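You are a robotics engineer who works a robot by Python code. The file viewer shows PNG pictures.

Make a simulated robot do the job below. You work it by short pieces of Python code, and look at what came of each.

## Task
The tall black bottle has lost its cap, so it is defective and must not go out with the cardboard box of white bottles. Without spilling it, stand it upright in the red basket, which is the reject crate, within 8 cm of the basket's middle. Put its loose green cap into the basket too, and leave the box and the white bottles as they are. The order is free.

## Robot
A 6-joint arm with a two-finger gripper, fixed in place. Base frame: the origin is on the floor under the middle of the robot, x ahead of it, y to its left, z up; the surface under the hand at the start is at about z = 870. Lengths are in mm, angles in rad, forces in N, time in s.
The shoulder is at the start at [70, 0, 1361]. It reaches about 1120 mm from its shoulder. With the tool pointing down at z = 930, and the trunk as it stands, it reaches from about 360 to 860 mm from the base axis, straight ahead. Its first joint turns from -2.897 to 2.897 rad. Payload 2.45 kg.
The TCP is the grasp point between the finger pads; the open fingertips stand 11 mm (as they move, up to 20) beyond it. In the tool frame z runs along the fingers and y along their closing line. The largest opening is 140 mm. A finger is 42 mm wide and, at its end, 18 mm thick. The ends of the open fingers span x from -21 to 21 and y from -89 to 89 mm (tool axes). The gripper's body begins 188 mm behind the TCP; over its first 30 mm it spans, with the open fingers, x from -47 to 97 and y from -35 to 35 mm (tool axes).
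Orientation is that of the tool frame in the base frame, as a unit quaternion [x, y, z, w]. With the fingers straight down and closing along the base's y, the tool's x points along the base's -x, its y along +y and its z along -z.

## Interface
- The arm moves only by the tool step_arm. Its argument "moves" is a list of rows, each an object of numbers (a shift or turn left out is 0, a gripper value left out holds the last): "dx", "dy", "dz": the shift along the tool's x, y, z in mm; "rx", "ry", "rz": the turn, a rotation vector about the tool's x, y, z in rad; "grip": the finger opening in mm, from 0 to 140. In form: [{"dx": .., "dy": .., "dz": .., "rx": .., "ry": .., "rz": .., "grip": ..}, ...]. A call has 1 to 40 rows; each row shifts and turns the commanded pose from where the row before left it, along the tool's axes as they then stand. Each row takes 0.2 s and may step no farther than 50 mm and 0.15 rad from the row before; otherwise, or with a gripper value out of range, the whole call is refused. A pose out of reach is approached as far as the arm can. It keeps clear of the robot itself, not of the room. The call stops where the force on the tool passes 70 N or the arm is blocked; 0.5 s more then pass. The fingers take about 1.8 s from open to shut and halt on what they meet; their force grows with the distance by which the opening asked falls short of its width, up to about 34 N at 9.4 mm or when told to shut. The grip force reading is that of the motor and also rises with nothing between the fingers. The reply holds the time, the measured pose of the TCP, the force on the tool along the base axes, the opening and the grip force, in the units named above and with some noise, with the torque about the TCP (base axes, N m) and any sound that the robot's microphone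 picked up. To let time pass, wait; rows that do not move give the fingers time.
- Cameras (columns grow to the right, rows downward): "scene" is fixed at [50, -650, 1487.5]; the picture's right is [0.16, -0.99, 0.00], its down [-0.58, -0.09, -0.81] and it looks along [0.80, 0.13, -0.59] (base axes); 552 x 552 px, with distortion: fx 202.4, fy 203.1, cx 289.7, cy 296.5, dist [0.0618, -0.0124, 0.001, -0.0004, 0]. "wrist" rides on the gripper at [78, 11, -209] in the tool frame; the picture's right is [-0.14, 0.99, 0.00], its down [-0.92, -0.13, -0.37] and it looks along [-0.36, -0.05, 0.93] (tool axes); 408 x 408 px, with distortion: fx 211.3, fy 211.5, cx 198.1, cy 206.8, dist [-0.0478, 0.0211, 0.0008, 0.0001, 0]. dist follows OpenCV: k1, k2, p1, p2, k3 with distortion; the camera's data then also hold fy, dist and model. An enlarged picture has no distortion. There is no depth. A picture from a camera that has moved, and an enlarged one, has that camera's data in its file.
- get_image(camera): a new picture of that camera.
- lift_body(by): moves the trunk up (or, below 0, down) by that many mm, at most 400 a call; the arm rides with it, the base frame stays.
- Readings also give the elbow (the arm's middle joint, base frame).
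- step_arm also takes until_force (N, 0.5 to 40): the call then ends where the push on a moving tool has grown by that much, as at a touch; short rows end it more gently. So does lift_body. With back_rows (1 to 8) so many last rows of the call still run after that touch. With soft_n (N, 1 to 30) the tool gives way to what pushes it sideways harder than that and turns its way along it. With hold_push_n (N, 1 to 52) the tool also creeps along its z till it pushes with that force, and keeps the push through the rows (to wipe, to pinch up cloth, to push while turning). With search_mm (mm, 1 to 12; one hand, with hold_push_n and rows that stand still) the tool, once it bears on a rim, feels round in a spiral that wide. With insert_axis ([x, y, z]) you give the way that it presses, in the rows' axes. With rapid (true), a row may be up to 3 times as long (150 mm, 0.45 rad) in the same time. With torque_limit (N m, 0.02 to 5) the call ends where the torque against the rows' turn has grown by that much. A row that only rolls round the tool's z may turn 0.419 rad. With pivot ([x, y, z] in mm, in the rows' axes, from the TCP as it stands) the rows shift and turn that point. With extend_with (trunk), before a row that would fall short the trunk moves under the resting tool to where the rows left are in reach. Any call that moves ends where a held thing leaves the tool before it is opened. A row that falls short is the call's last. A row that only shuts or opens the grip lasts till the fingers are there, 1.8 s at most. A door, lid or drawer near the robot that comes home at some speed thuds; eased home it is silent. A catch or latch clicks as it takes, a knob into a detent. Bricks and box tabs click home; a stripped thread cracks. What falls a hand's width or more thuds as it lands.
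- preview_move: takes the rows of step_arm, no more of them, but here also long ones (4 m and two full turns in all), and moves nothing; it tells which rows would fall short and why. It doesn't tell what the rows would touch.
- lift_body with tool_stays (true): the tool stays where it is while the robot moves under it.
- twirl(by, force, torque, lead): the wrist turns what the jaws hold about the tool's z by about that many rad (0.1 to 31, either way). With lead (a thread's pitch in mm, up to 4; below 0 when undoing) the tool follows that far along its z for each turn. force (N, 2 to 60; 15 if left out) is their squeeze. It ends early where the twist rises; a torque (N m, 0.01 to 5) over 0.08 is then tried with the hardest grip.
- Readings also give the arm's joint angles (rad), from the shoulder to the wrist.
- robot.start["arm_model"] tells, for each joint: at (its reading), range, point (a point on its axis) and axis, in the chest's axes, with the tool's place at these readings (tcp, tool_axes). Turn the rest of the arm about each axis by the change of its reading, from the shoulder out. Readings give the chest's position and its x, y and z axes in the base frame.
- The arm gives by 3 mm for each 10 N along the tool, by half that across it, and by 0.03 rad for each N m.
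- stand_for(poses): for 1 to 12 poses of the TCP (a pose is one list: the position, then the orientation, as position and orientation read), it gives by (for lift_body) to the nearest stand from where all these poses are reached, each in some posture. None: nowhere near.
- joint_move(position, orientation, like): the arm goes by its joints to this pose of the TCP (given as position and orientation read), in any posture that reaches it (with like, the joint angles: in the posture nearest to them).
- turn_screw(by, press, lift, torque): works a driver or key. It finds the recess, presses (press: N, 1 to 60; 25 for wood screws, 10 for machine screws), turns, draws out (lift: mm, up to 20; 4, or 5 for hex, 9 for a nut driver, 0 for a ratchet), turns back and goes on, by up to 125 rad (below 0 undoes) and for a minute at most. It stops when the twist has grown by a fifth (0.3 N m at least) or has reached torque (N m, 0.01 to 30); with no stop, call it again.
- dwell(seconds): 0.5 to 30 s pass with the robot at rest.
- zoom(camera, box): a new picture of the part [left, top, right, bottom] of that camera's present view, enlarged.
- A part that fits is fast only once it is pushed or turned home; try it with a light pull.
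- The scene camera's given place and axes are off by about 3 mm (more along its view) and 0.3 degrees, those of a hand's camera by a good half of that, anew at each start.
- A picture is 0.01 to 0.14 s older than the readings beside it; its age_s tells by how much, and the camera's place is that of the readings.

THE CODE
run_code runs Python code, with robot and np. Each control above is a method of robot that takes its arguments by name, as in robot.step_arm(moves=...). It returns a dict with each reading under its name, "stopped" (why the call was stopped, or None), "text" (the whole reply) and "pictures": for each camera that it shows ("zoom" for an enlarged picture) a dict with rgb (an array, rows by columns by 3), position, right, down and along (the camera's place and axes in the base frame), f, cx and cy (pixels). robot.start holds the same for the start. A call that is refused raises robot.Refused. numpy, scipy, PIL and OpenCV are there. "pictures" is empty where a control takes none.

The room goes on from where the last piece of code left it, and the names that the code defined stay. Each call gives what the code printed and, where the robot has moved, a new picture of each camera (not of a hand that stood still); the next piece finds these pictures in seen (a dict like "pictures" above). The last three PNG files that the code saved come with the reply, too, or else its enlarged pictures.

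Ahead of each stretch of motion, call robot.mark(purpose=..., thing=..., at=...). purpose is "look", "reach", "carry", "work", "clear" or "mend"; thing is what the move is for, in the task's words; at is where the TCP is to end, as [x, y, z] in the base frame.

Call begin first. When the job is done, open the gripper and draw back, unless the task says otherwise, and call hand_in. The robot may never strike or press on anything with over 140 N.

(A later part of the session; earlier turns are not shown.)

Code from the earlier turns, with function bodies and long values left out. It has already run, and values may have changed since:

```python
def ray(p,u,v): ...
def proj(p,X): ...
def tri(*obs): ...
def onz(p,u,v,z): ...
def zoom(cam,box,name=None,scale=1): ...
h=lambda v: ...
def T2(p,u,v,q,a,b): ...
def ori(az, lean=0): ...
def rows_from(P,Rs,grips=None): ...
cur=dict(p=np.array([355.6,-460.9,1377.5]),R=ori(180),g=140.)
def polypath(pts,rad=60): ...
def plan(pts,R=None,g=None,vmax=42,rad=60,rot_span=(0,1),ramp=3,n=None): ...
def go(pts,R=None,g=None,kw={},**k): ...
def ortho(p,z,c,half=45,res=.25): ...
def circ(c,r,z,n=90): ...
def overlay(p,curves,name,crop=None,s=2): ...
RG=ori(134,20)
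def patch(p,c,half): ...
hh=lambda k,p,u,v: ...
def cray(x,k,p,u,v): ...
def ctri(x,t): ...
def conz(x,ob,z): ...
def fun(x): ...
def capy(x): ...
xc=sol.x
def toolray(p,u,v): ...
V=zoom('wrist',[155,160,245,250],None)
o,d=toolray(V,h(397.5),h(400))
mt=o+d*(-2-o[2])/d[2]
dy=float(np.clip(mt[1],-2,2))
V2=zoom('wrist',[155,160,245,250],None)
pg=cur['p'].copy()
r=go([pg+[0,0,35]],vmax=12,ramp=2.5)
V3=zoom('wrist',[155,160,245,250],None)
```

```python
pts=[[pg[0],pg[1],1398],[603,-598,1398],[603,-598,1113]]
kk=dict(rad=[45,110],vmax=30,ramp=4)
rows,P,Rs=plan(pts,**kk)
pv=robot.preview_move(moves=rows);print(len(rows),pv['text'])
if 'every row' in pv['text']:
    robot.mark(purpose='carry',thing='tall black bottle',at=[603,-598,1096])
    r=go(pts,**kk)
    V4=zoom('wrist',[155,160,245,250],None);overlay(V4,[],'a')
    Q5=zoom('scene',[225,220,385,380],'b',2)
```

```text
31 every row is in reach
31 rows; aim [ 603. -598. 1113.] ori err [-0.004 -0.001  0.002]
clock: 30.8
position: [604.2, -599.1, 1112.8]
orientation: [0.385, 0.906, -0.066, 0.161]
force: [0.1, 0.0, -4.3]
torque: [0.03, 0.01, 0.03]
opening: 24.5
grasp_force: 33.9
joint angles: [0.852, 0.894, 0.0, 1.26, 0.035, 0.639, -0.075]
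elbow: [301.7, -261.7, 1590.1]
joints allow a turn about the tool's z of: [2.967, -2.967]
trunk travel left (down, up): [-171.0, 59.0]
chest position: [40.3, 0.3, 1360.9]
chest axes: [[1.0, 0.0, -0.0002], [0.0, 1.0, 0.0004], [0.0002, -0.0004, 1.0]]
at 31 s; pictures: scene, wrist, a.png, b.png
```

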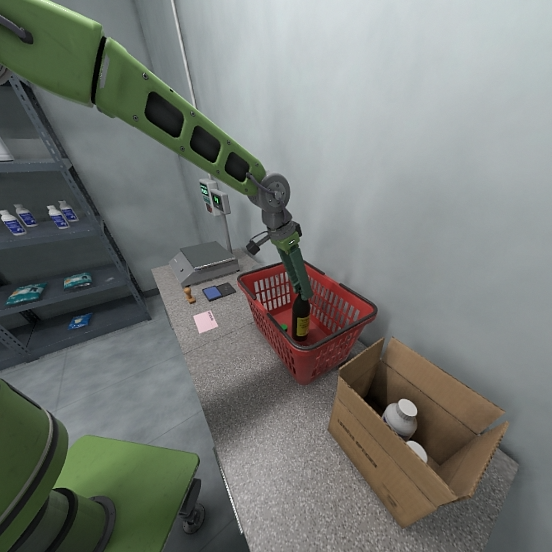

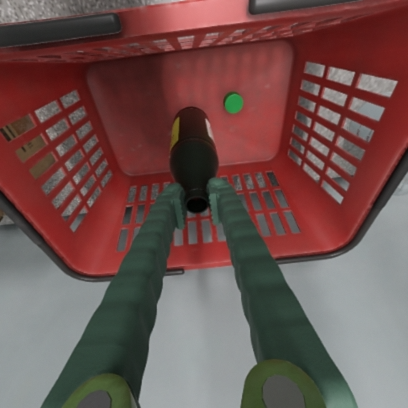

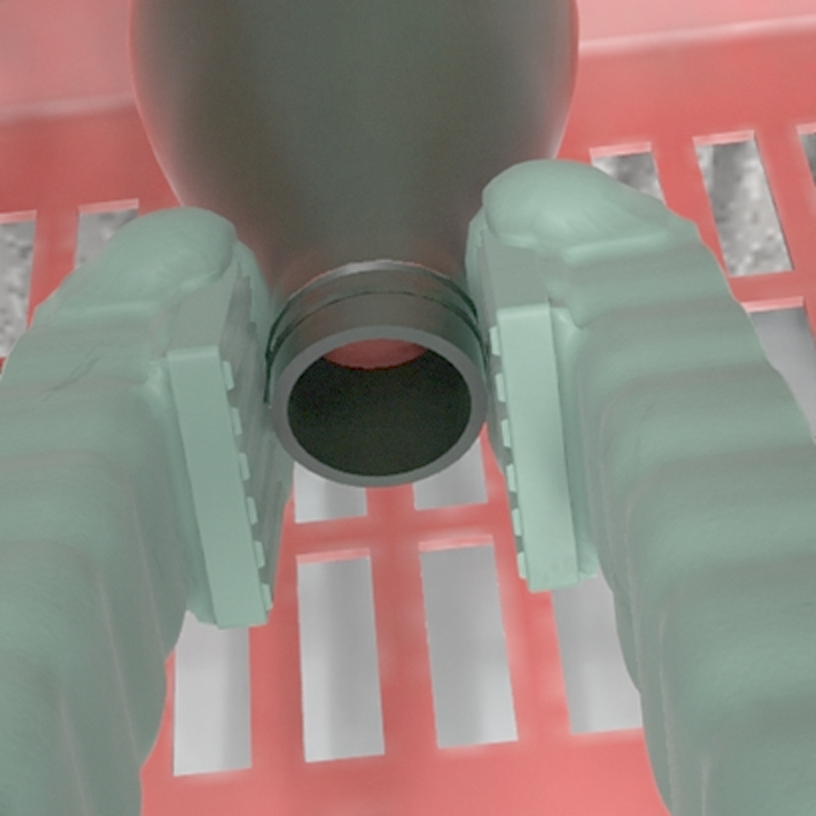

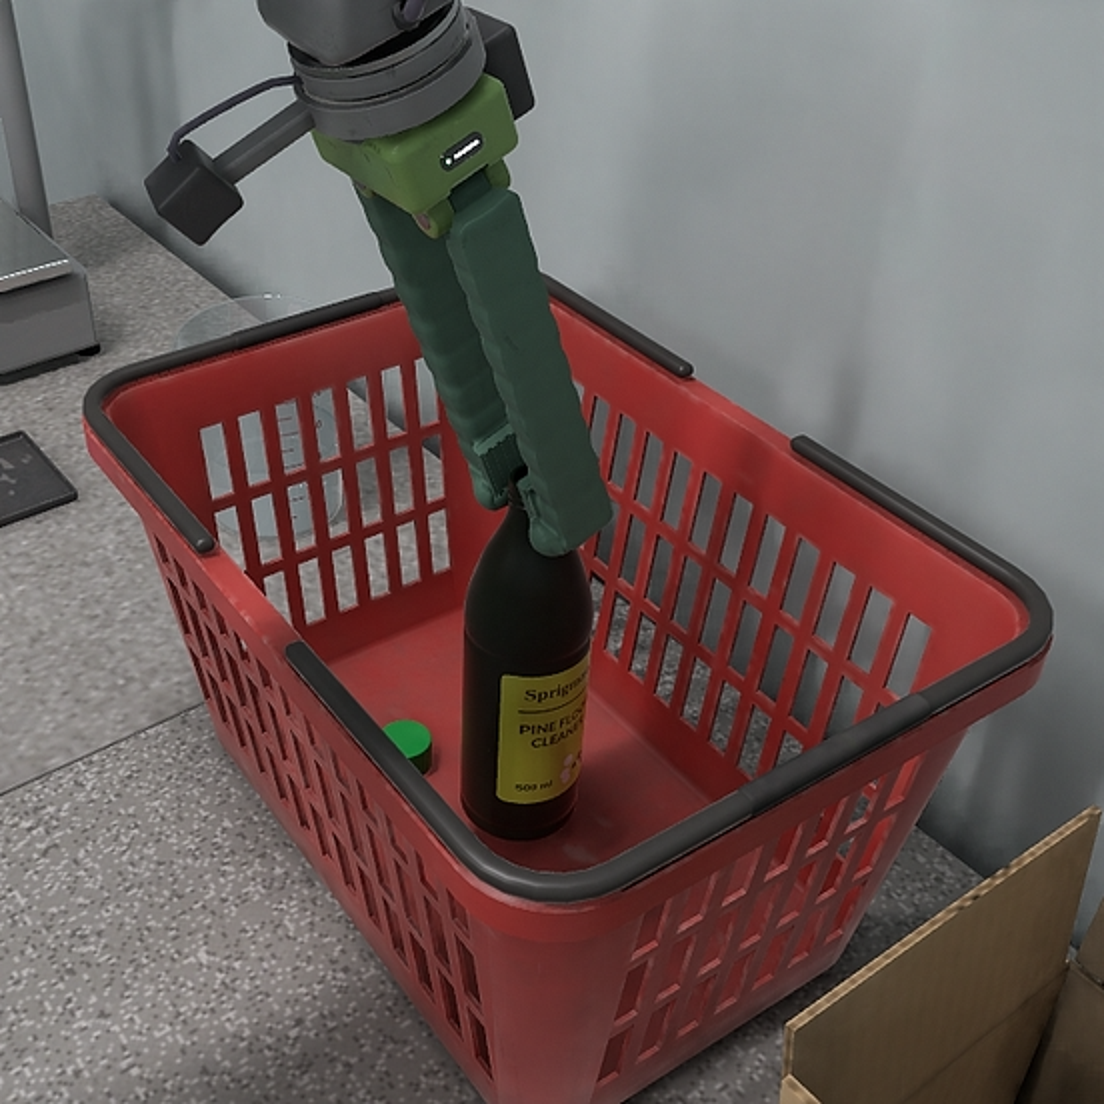

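```python
dn=RG.inv().apply([0,0,-1.])
mk=lambda s:dict(dx=float(dn[0]*s),dy=float(dn[1]*s),dz=float(dn[2]*s))
robot.mark(purpose='carry',thing='tall black bottle',at=[603,-598,1096])
r=robot.step_arm(moves=[mk(4),mk(4),mk(3)]+[mk(1.5)]*9,until_force=4);print(r['text'])
Q6=zoom('scene',[255,270,347,362],'b')
```

```text
clock: 33.5
position: [602.5, -598.7, 1095.0]
orientation: [0.384, 0.907, -0.067, 0.162]
force: [0.2, -0.8, -4.7]
torque: [-0.07, -0.06, -0.01]
opening: 24.5
grasp_force: 33.7
joint angles: [0.852, 0.916, 0.0, 1.269, 0.037, 0.606, -0.077]
elbow: [305.6, -267.9, 1582.7]
joints allow a turn about the tool's z of: [2.967, -2.967]
trunk travel left (down, up): [-171.0, 59.0]
chest position: [40.2, 0.7, 1360.9]
chest axes: [[1.0, 0.0, -0.0001], [0.0, 1.0, 0.0001], [0.0001, -0.0001, 1.0]]
stopped in row 11: the force on the tool changed by as much as was asked; the commanded pose now lies on the row's line, as far along as the tool got
at 33 s; pictures: scene, wrist, b.png
```

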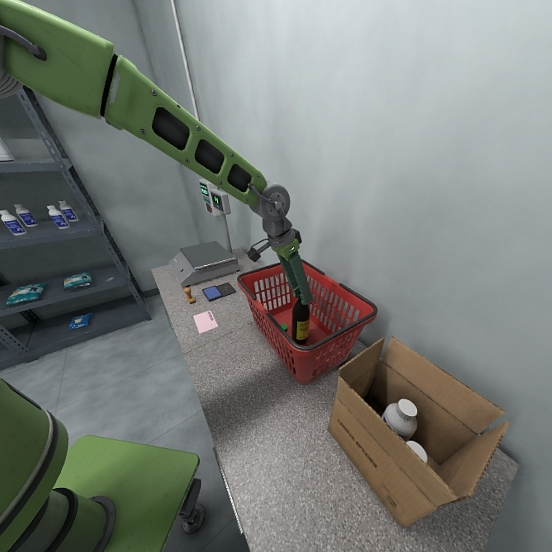

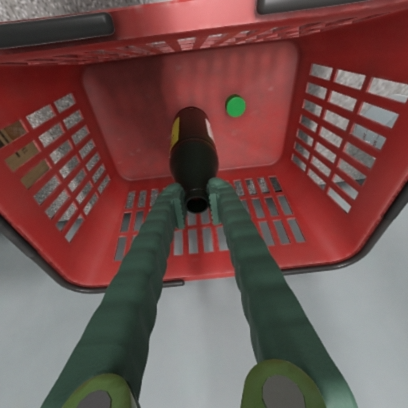

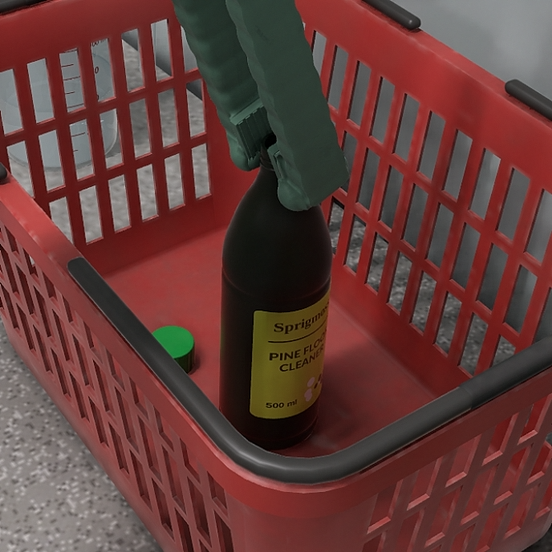

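```python
r=robot.step_arm(moves=[mk(1.5),{} ,{},{}]);print(r['text'])
fz=r.get('mean force',r['force'])[2]
if fz>-2.5:
    cur['p']=np.array(r['position']);cur['R']=RG
    end=cur['p']+RG.apply([0,0,-130])
    robot.mark(purpose='clear',thing='tall black bottle',at=[float(v) for v in end])
    r=robot.step_arm(moves=[dict(grip=62)]);print(r['opening'],r['force'])
    r=go([end],g=100,vmax=32,ramp=2.5)
    Q7=zoom('scene',[225,220,385,380],'a')
    Q8=zoom('scene',[320,330,520,530],'b')
    V5=zoom('wrist',[90,50,310,270],'c')
```

```text
clock: 34.3
position: [602.7, -598.1, 1092.8]
orientation: [0.384, 0.907, -0.067, 0.162]
force: [0.1, 0.9, -1.3]
mean force: [-0.25, 0.33, -1.37]
torque: [-0.1, 0.02, -0.03]
opening: 24.5
grasp_force: 33.2
joint angles: [0.85, 0.916, 0.0, 1.271, 0.031, 0.604, -0.072]
elbow: [302.7, -263.7, 1582.5]
joints allow a turn about the tool's z of: [2.967, -2.967]
trunk travel left (down, up): [-171.0, 59.0]
chest position: [40.0, 0.9, 1360.9]
chest axes: [[1.0, 0.0, 0.0001], [0.0, 1.0, -0.0001], [-0.0001, 0.0001, 1.0]]
61.6 [-0.1, -0.5, 0.5]
6 rows; aim [ 571.8 -566.1 1215. ] ori err [-0.002 -0.006 -0.001]
clock: 37.9
position: [571.7, -567.1, 1214.8]
orientation: [0.384, 0.906, -0.068, 0.163]
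force: [-0.9, 0.5, 0.7]
torque: [-0.01, -0.01, 0.0]
opening: 99.6
grasp_force: 0.1
joint angles: [0.853, 0.67, 0.0, 1.395, 0.03, 0.723, -0.072]
elbow: [260.6, -220.6, 1661.3]
joints allow a turn about the tool's z of: [2.967, -2.967]
trunk travel left (down, up): [-171.0, 59.0]
chest position: [39.9, 1.0, 1360.9]
chest axes: [[1.0, 0.0, 0.0001], [0.0, 1.0, -0.0002], [-0.0001, 0.0002, 1.0]]
at 38 s; pictures: scene, wrist, a.png, b.png, c.png
```

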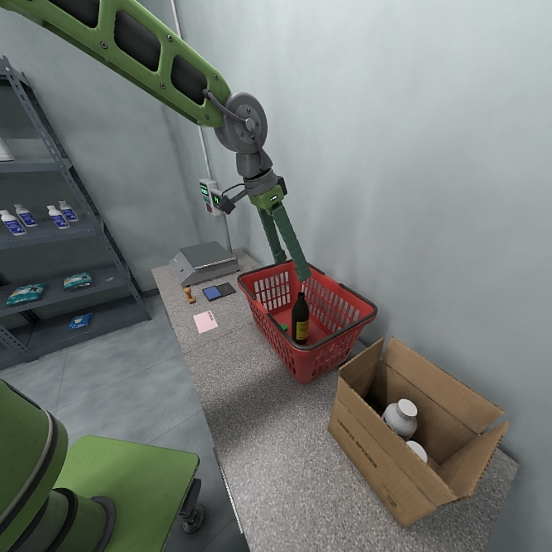

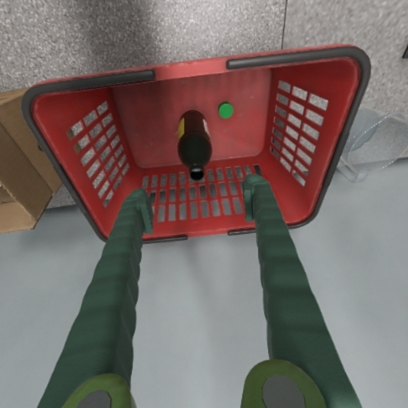

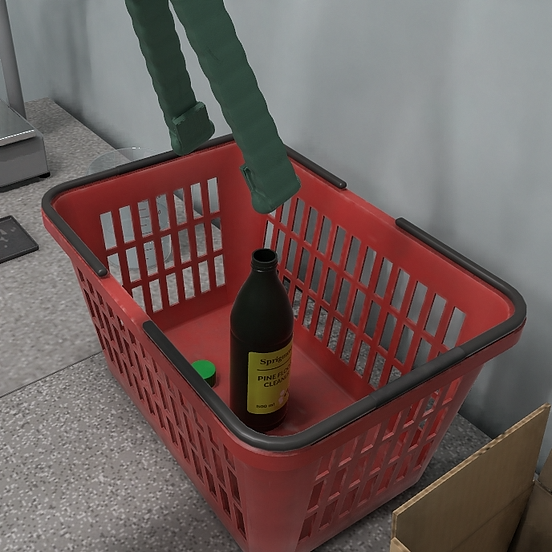

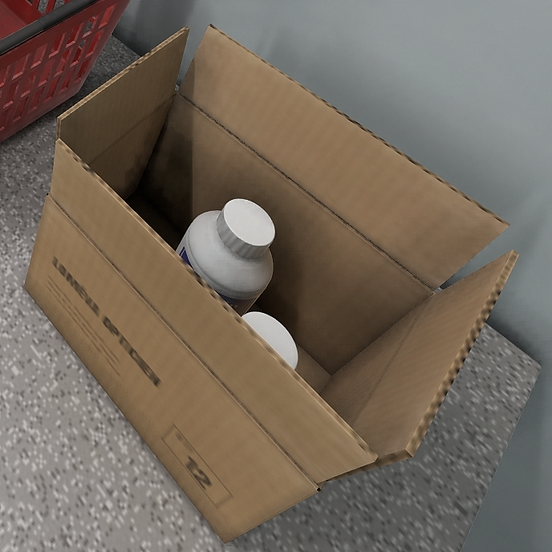

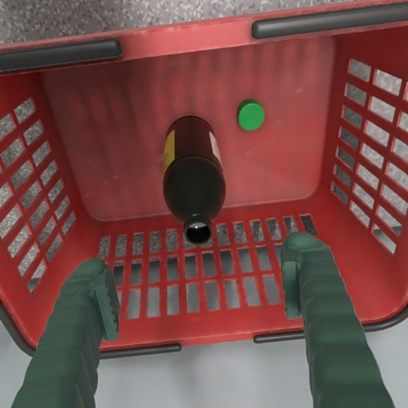

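```python
mo=ctri(xc,[('s',Q7,265,256),('w3',V5,198,233)])[0]
ends=np.array([conz(xc,('w3',V5,*uv),1099) for uv in [(120,47),(253,30),(181,347),(255,339)]])
print(mo.round(1),ends.mean(0).round(1),np.linalg.norm((mo-ends.mean(0))[:2]))
```

```text
[ 603.6 -598.8 1092. ] [ 607.7 -592.1 1099. ] 7.862872328239482
at 38 s; pictures: none, as the robot has not moved
```

Request:
hand_in()

```text
Handed in.
```

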